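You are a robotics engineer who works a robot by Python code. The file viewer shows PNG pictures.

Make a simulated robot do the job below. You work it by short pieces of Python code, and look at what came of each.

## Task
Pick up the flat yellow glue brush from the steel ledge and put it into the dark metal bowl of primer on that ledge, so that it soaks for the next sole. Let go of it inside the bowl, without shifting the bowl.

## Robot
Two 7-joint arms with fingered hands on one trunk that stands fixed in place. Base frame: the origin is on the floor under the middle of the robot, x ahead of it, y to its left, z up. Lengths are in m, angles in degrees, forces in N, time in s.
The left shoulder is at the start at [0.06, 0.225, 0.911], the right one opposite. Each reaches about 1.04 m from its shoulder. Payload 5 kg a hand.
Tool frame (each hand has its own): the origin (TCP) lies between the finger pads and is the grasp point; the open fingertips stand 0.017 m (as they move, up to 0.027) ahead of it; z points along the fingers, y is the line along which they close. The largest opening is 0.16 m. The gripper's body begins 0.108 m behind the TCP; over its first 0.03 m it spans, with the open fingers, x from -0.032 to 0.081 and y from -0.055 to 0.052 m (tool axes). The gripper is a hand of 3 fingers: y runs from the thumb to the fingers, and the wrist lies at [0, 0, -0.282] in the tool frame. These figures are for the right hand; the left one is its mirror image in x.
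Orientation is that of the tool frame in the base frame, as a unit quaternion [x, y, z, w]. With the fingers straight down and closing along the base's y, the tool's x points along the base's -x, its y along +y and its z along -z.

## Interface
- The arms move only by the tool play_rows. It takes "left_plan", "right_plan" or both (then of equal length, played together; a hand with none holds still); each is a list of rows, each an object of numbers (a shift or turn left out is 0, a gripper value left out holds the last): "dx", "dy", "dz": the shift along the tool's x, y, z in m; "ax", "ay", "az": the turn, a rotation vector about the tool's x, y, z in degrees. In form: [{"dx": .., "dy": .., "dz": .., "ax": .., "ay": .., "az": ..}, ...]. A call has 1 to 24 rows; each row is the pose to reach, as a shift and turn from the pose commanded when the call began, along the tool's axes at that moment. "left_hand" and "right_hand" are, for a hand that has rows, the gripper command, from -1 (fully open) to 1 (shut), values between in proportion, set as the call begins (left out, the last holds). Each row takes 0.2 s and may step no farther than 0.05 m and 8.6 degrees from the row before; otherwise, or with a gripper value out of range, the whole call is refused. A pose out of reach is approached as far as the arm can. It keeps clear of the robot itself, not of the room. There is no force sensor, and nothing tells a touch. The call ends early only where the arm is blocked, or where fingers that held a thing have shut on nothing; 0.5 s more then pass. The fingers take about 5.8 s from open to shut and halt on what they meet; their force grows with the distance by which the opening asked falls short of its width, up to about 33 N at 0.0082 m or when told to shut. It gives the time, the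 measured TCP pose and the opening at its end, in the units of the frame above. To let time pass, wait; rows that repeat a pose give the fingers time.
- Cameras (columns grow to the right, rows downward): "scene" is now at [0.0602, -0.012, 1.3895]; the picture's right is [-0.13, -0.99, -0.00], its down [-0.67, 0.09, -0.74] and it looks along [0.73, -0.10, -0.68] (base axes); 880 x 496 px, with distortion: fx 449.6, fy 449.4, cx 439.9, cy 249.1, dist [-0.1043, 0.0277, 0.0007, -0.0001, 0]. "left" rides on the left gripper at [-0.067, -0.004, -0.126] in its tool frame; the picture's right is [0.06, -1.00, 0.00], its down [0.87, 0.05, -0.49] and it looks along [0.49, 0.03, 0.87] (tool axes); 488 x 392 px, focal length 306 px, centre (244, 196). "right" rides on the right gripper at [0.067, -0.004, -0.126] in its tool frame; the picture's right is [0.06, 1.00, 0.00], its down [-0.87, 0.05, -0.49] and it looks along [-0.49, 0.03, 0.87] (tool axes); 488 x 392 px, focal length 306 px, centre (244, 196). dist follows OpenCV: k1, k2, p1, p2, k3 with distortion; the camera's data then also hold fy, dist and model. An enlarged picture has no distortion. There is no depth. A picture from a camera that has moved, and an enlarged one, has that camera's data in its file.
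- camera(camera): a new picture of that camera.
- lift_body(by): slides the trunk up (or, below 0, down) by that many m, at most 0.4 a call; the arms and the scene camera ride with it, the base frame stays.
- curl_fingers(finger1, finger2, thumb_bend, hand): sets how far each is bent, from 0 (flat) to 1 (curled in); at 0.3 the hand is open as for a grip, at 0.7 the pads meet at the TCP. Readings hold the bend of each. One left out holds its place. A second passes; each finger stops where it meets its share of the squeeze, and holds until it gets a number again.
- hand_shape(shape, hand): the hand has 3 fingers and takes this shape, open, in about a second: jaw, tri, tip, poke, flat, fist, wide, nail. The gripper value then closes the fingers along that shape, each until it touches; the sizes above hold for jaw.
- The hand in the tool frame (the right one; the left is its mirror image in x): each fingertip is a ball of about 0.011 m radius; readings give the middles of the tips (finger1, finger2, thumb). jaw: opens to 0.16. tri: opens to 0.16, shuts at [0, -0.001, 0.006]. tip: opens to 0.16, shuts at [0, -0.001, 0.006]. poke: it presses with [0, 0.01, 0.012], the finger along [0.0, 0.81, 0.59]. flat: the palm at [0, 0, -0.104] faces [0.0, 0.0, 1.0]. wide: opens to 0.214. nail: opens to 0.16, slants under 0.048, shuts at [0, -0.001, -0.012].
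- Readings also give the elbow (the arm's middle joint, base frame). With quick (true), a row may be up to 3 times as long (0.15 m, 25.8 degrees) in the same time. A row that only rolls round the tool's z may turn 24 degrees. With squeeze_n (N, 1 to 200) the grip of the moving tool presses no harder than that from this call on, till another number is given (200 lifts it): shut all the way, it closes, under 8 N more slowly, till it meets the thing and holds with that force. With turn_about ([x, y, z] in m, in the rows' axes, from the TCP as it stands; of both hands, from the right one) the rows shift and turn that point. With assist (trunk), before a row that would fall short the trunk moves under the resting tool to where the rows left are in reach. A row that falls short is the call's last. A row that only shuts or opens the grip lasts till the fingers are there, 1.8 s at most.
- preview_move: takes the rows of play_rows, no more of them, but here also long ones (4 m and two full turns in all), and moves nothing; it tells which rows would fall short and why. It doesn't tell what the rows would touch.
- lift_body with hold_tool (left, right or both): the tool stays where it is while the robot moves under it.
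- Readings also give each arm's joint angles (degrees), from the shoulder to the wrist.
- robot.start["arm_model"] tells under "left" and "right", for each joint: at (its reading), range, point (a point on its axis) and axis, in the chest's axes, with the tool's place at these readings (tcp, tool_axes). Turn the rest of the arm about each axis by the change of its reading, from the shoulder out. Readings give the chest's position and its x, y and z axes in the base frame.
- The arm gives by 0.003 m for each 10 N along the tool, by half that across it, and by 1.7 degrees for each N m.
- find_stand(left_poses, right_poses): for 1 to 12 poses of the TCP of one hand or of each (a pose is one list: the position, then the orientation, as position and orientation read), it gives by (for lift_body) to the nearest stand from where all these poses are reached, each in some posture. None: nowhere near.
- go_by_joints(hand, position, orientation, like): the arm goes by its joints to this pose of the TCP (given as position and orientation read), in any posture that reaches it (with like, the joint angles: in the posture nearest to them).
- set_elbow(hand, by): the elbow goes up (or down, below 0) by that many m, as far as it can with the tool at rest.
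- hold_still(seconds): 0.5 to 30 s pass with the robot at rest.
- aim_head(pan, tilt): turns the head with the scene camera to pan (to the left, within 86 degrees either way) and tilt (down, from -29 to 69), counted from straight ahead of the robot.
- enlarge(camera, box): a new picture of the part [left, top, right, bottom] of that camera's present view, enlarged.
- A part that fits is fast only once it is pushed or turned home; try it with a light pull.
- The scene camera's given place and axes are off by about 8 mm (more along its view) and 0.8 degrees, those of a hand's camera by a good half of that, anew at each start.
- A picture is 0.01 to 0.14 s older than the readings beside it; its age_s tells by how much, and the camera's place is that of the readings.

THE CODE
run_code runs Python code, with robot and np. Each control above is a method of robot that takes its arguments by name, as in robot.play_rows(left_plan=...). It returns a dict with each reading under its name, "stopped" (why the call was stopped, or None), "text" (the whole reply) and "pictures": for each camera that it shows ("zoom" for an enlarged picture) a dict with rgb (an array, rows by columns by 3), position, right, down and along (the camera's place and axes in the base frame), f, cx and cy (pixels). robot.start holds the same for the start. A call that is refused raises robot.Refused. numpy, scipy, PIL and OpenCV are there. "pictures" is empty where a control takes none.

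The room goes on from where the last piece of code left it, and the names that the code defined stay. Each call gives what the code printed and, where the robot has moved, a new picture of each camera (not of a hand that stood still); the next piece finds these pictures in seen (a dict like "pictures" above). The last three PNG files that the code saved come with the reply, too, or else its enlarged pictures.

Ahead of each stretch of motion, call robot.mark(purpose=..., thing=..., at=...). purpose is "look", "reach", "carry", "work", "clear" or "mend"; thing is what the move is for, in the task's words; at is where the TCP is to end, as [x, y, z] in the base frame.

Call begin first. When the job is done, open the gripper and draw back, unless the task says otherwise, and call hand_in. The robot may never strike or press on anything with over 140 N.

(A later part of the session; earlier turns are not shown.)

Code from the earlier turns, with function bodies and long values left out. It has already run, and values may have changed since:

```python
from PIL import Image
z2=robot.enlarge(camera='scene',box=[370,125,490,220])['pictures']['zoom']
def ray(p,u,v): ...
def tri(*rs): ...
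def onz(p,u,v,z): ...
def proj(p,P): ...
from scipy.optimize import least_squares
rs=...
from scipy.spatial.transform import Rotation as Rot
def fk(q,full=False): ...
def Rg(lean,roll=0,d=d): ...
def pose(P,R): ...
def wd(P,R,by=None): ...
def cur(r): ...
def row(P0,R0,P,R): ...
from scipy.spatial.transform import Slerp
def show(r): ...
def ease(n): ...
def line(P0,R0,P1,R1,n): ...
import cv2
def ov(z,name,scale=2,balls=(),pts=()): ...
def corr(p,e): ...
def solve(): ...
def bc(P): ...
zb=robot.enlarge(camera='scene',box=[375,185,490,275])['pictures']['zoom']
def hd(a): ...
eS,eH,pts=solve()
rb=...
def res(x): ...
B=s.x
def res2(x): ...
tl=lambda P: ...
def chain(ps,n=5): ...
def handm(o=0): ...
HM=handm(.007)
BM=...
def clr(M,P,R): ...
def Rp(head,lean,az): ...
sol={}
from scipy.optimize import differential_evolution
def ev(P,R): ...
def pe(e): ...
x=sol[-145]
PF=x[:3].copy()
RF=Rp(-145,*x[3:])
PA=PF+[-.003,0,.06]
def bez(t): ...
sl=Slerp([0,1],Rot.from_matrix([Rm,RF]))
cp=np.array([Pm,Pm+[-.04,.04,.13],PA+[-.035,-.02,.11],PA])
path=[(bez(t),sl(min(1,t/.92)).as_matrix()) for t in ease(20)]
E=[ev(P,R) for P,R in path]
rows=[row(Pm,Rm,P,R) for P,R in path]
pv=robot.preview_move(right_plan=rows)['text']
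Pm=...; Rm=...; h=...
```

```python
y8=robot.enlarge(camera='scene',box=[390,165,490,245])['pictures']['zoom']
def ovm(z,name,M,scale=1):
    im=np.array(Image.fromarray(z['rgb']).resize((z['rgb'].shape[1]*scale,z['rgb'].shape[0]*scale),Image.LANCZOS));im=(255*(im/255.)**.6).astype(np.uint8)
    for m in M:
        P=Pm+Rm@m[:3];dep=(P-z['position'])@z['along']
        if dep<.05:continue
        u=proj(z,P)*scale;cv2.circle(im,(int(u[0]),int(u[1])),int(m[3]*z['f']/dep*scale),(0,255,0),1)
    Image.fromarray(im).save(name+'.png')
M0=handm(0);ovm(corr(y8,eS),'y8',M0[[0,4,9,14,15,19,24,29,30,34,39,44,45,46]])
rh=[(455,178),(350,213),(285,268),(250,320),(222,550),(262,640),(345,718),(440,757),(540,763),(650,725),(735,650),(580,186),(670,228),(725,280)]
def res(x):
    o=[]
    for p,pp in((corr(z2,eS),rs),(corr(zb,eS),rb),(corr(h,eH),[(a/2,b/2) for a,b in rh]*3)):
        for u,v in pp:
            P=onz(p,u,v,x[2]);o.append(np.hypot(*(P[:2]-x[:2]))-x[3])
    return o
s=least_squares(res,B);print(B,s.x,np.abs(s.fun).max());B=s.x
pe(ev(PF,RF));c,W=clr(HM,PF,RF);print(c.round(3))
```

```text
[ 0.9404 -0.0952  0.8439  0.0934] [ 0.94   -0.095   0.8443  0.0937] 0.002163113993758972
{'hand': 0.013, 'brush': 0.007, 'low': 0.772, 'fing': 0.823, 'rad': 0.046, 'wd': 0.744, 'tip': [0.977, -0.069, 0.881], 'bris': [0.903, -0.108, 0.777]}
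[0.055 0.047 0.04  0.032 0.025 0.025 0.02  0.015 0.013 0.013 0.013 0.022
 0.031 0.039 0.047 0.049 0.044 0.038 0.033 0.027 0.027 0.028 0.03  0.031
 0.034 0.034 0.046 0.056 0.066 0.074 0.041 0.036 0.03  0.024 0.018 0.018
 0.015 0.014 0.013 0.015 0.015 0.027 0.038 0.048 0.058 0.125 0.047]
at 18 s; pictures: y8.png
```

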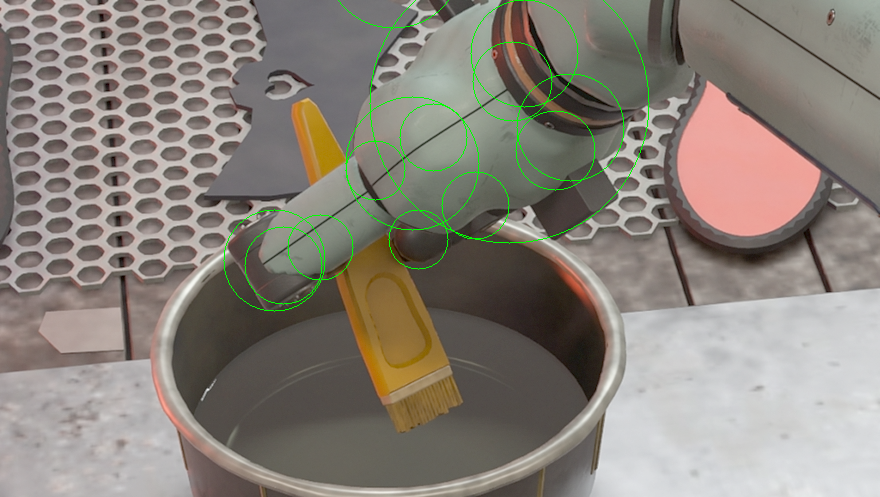

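```python
q8=corr(y8,eS)
for i in[0,4,9,14,15,19,24,29,30,34,39,44,45,46]:print(i,M0[i],proj(q8,Pm+Rm@M0[i,:3]).round())
for uv in[(555,235),(617,195),(600,160),(535,207)]:
    o,dv=ray(q8,*uv);o=Rm.T@(o-Pm);dv=Rm.T@dv
    print(uv,[(o+dv*(zz-o[2])/dv[2]).round(3).tolist() for zz in(-.02,-.06,-.1,-.14,-.18)])
y9=robot.enlarge(camera='scene',box=[430,172,475,205])['pictures']['zoom'];ov(y9,'y9',1)
```

```text
0 [-0.016   0.018  -0.0115  0.012 ] [418. 239.]
4 [-0.016  0.046 -0.017  0.014] [476. 206.]
9 [-0.016  0.065 -0.057  0.016] [556. 151.]
14 [-0.016  0.035 -0.115  0.02 ] [570. 128.]
15 [ 0.016   0.018  -0.0115  0.012 ] [376. 171.]
19 [ 0.016  0.046 -0.017  0.014] [434. 138.]
24 [ 0.016  0.065 -0.057  0.016] [513.  81.]
29 [ 0.016  0.035 -0.115  0.02 ] [525.  54.]
30 [ 0.    -0.023 -0.013  0.013] [321. 247.]
34 [ 0.    -0.046 -0.021  0.015] [284. 266.]
39 [ 0.    -0.068 -0.056  0.019] [274. 261.]
44 [ 0.    -0.035 -0.12   0.024] [413. 163.]
45 [ 0.067  0.    -0.126  0.025] [393. -42.]
46 [ 0.    0.   -0.14  0.05] [509. 103.]
(555, 235) [[-0.042, 0.069, -0.02], [-0.044, 0.042, -0.06], [-0.046, 0.014, -0.1], [-0.048, -0.013, -0.14], [-0.05, -0.04, -0.18]]
(617, 195) [[-0.041, 0.106, -0.02], [-0.043, 0.077, -0.06], [-0.045, 0.048, -0.1], [-0.047, 0.019, -0.14], [-0.049, -0.01, -0.18]]
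(600, 160) [[-0.025, 0.108, -0.02], [-0.028, 0.079, -0.06], [-0.031, 0.05, -0.1], [-0.033, 0.021, -0.14], [-0.036, -0.008, -0.18]]
(535, 207) [[-0.029, 0.068, -0.02], [-0.031, 0.041, -0.06], [-0.034, 0.013, -0.1], [-0.036, -0.014, -0.14], [-0.039, -0.041, -0.18]]
at 18 s; pictures: y9.png
```

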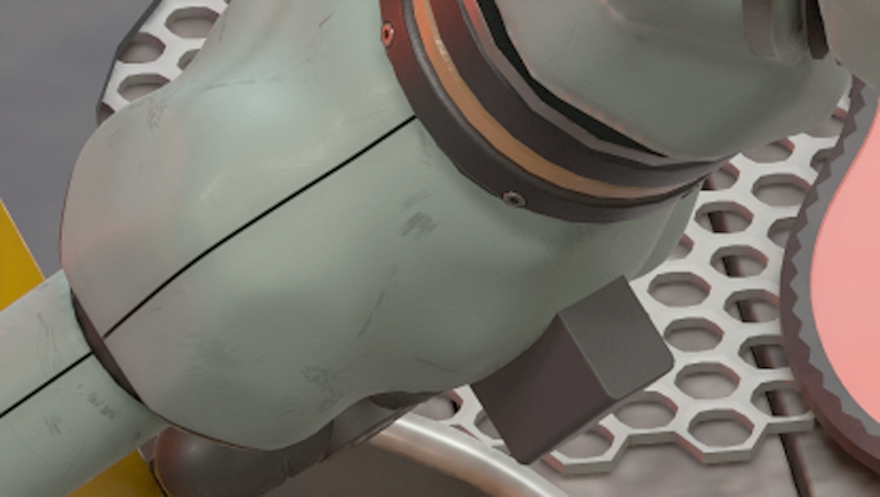

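```python
PF2=PF+[0,0,-.002];pe(ev(PF2,RF))
print(clr(np.array([[-.046,.014,-.1,0],[-.048,-.013,-.14,0]]),PF2,RF)[0])
r=robot.play_rows(right_plan=line(Pm,Rm,PF2,RF,7));show(r);Pm,Rm=cur(r)
rim=[np.r_[B[:2]+B[3]*hd(a)[:2],B[2]] for a in range(0,360,6)]
y10=robot.enlarge(camera='scene',box=[375,185,490,275])['pictures']['zoom'];ov(corr(y10,eS),'y10',1,(),rim)
```

```text
{'hand': 0.011, 'brush': 0.005, 'low': 0.77, 'fing': 0.821, 'rad': 0.046, 'wd': 0.744, 'tip': [0.977, -0.069, 0.879], 'bris': [0.903, -0.108, 0.775]}
[0.0338 0.0648]
stopped None t 19.5
  right_position [0.9508, -0.0819, 0.8332]
  right_orientation [0.895, 0.283, 0.33, -0.104]
  right_width 0.0177
  right_shape nail
  right_bend [0.71, 0.71, 0.55]
  right_fingertips [[0.0151, 0.0189, -0.0116], [-0.0148, 0.0175, -0.0114], [0.0002, -0.0231, -0.013]]
  right_joint angles [-2.9, 76.8, -3.6, 35.7, 1.3, 41.4, 33.6]
  right_elbow [0.4614, -0.226, 1.1376]
  chest position [-0.0005, -0.0008, 1.0813]
at 20 s; pictures: scene, right, y10.png
```

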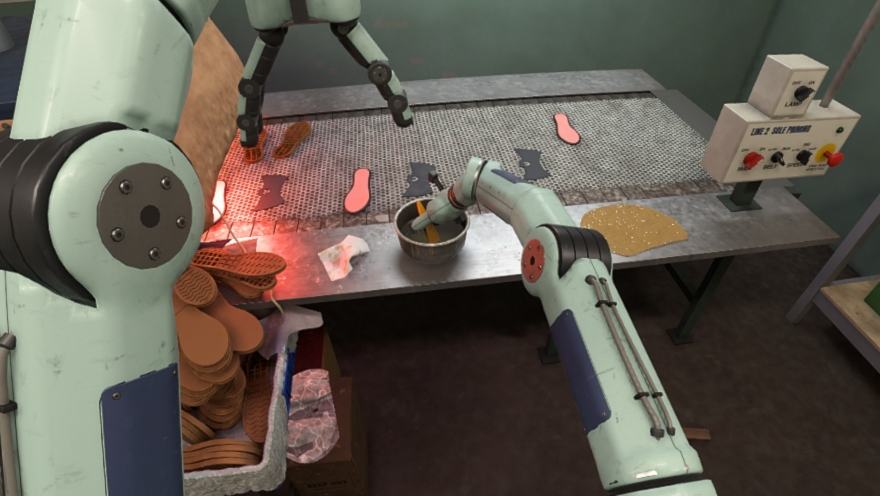

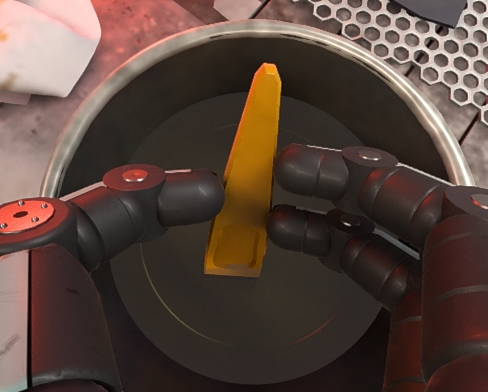

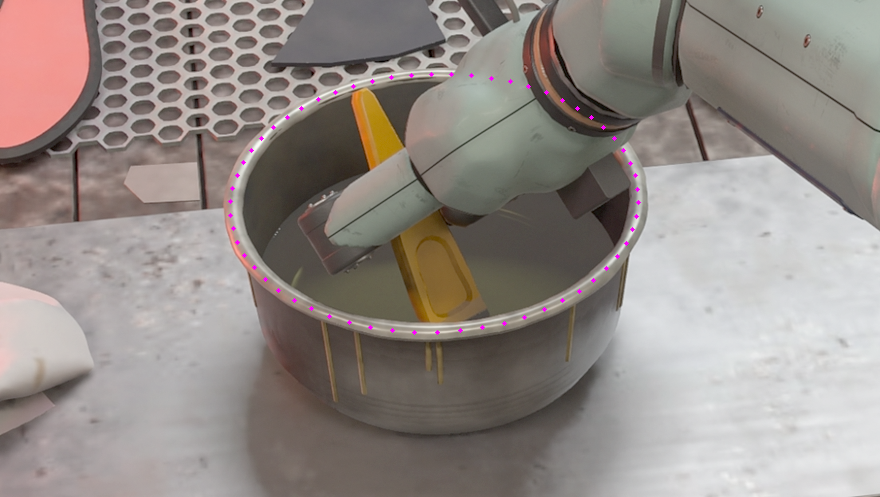

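```python
PR=np.array([.86,-.135,.99])
robot.mark(purpose='clear',thing='flat yellow glue brush',at=[float(a) for a in PR])
r=robot.play_rows(right_plan=[{'dx':0}],right_hand=.58);show(r);Pm,Rm=cur(r)
y11=robot.enlarge(camera='scene',box=[375,185,490,275])['pictures']['zoom'];ov(corr(y11,eS),'y11',1,(),rim)
```

```text
stopped None t 20.9
  right_position [0.9508, -0.0821, 0.8332]
  right_orientation [0.896, 0.282, 0.326, -0.105]
  right_width 0.0329
  right_shape nail
  right_bend [0.67, 0.66, 0.51]
  right_fingertips [[0.0154, 0.0264, -0.0118], [-0.015, 0.0267, -0.012], [-0.0002, -0.0295, -0.0133]]
  right_joint angles [-3.0, 77.3, -4.0, 34.4, 1.0, 42.8, 33.6]
  right_elbow [0.4589, -0.2239, 1.1346]
  chest position [-0.0006, -0.0008, 1.0813]
at 21 s; pictures: scene, right, y11.png
```

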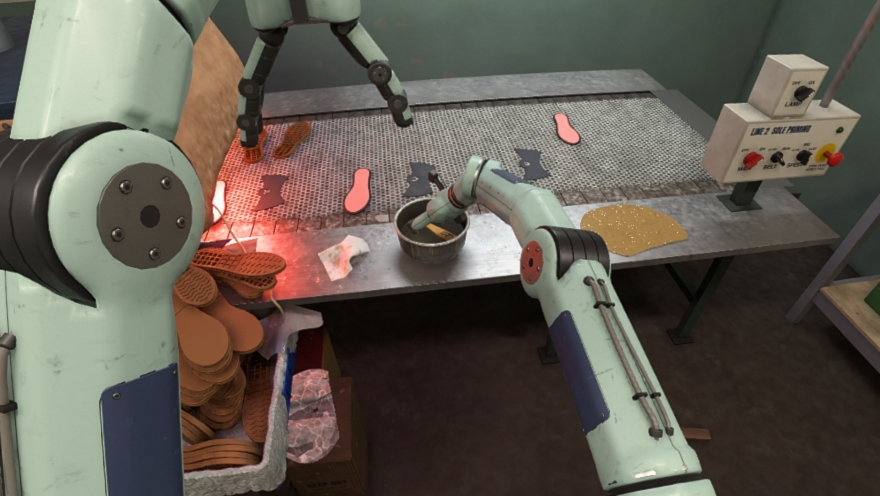

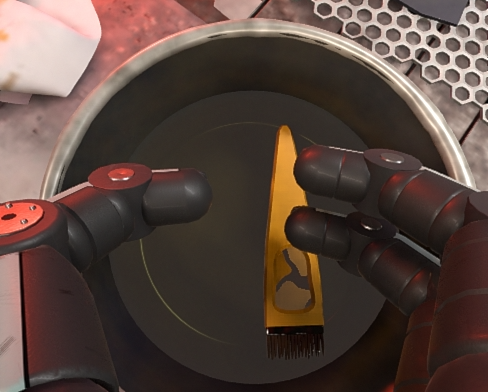

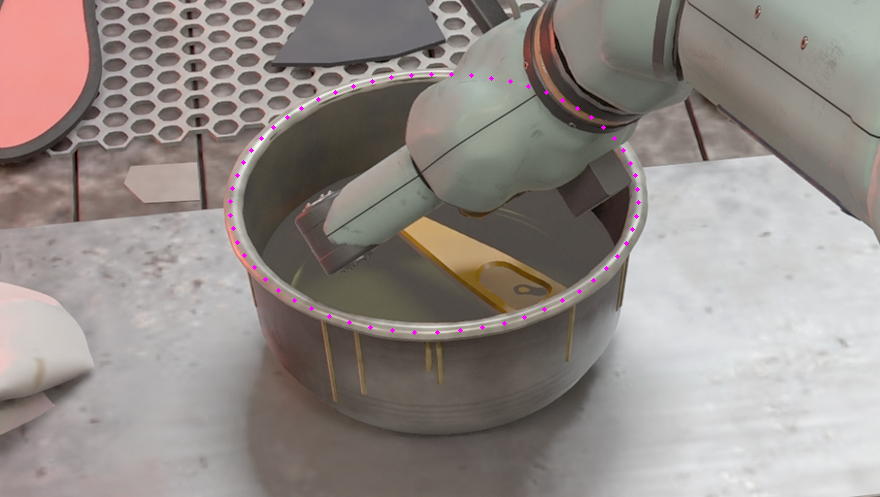

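```python
PU=Pm+[-.012,-.004,.09]
print([round(float(clr(HM,Pm+(PU-Pm)*t,Rm)[0].min()),3) for t in np.linspace(0,1,8)])
PR=np.array([.82,-.19,1.02])
robot.mark(purpose='clear',thing='bowl of primer',at=[float(a) for a in PR])
r=robot.play_rows(right_plan=line(Pm,Rm,PU,Rm,5));show(r);Pm,Rm=cur(r)
if r['stopped'] is None:
    r=robot.play_rows(right_plan=line(Pm,Rm,PR,Rm,10),right_hand=-1);show(r);Pm,Rm=cur(r)
y12=robot.enlarge(camera='scene',box=[375,185,490,275])['pictures']['zoom'];ov(corr(y12,eS),'y12',1,(),rim)
```

```text
[0.011, 0.02, 0.028, 0.037, 0.045, 0.055, 0.065, 0.076]
stopped None t 22.7
  right_position [0.9381, -0.0854, 0.9249]
  right_orientation [0.896, 0.282, 0.327, -0.105]
  right_width 0.0338
  right_shape nail
  right_bend [0.66, 0.66, 0.52]
  right_fingertips [[0.0154, 0.0264, -0.0118], [-0.015, 0.0267, -0.012], [-0.0002, -0.0295, -0.0133]]
  right_joint angles [-5.9, 67.2, -5.7, 41.6, -0.1, 46.0, 35.3]
  right_elbow [0.4436, -0.2314, 1.2047]
  chest position [-0.0007, -0.0008, 1.0812]
stopped None t 25.2
  right_position [0.8209, -0.1904, 1.0191]
  right_orientation [0.896, 0.282, 0.326, -0.105]
  right_width 0.1601
  right_shape nail
  right_bend [0.3, 0.3, 0.29]
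  right_fingertips [[0.0152, 0.091, 0.0055], [-0.0148, 0.091, 0.0055], [-0.0004, -0.0923, 0.0045]]
  right_joint angles [0.2, 38.3, -1.8, 78.3, 3.3, 37.5, 29.2]
  right_elbow [0.3425, -0.3244, 1.355]
  chest position [-0.0004, -0.0008, 1.0812]
at 25 s; pictures: scene, right, y12.png
```

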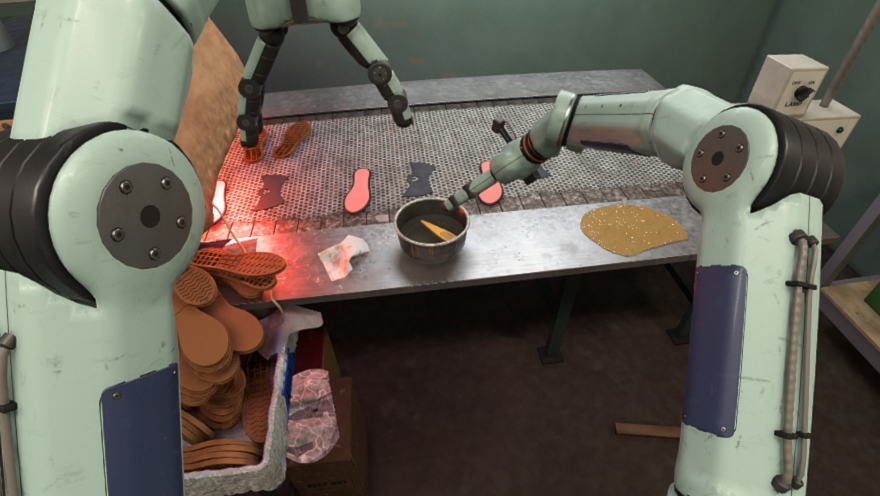

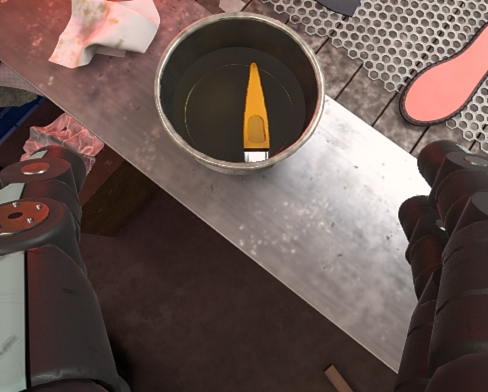

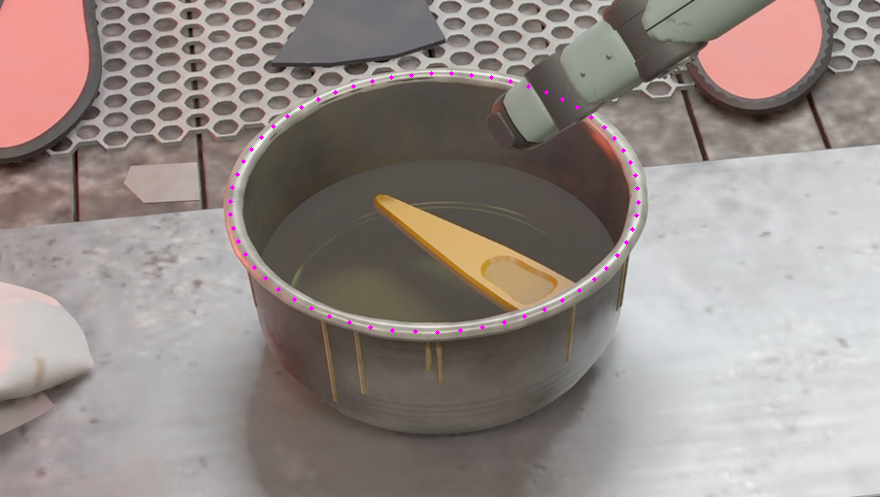

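```python
y13=robot.enlarge(camera='right',box=[190,50,320,180])['pictures']['zoom'];ov(y13,'y13',2)
a=cv2.cvtColor(zb['rgb'],cv2.COLOR_RGB2GRAY);b=cv2.cvtColor(y12['rgb'],cv2.COLOR_RGB2GRAY)
m=cv2.matchTemplate(b[305:415,290:470],a[320:400,305:455],cv2.TM_CCOEFF_NORMED);print('bowl shift px',np.array(cv2.minMaxLoc(m)[3])-15,m.max())
```

```text
bowl shift px [0 0] 0.99567074
at 25 s; pictures: y13.png
```

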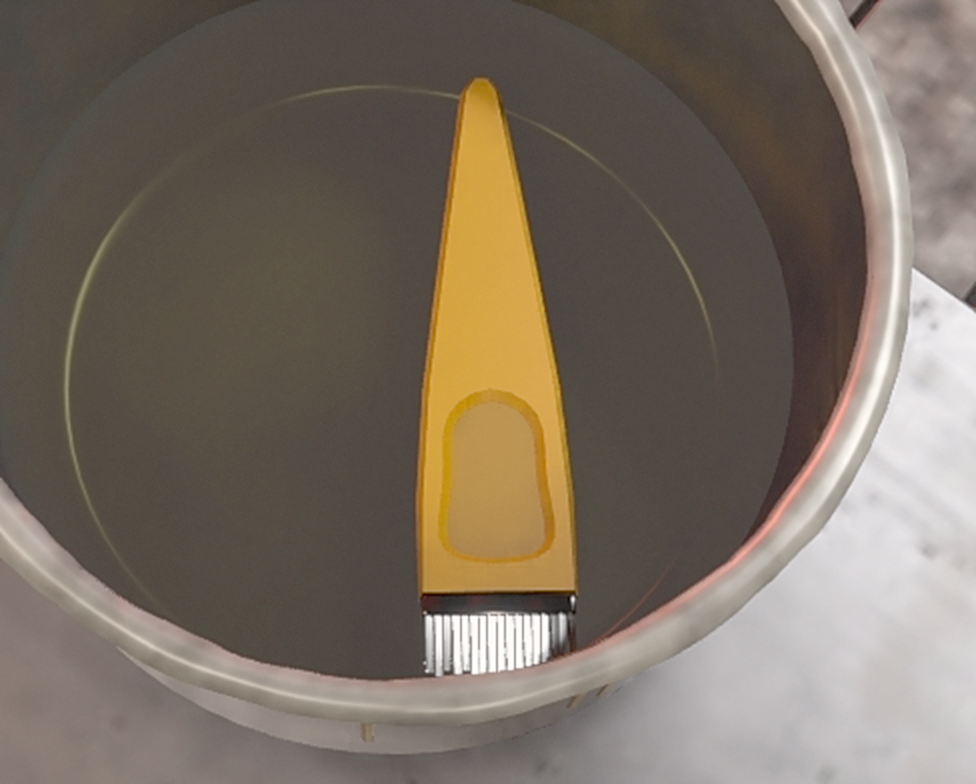

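Request:
hand_in()

```text
Handed in.
```

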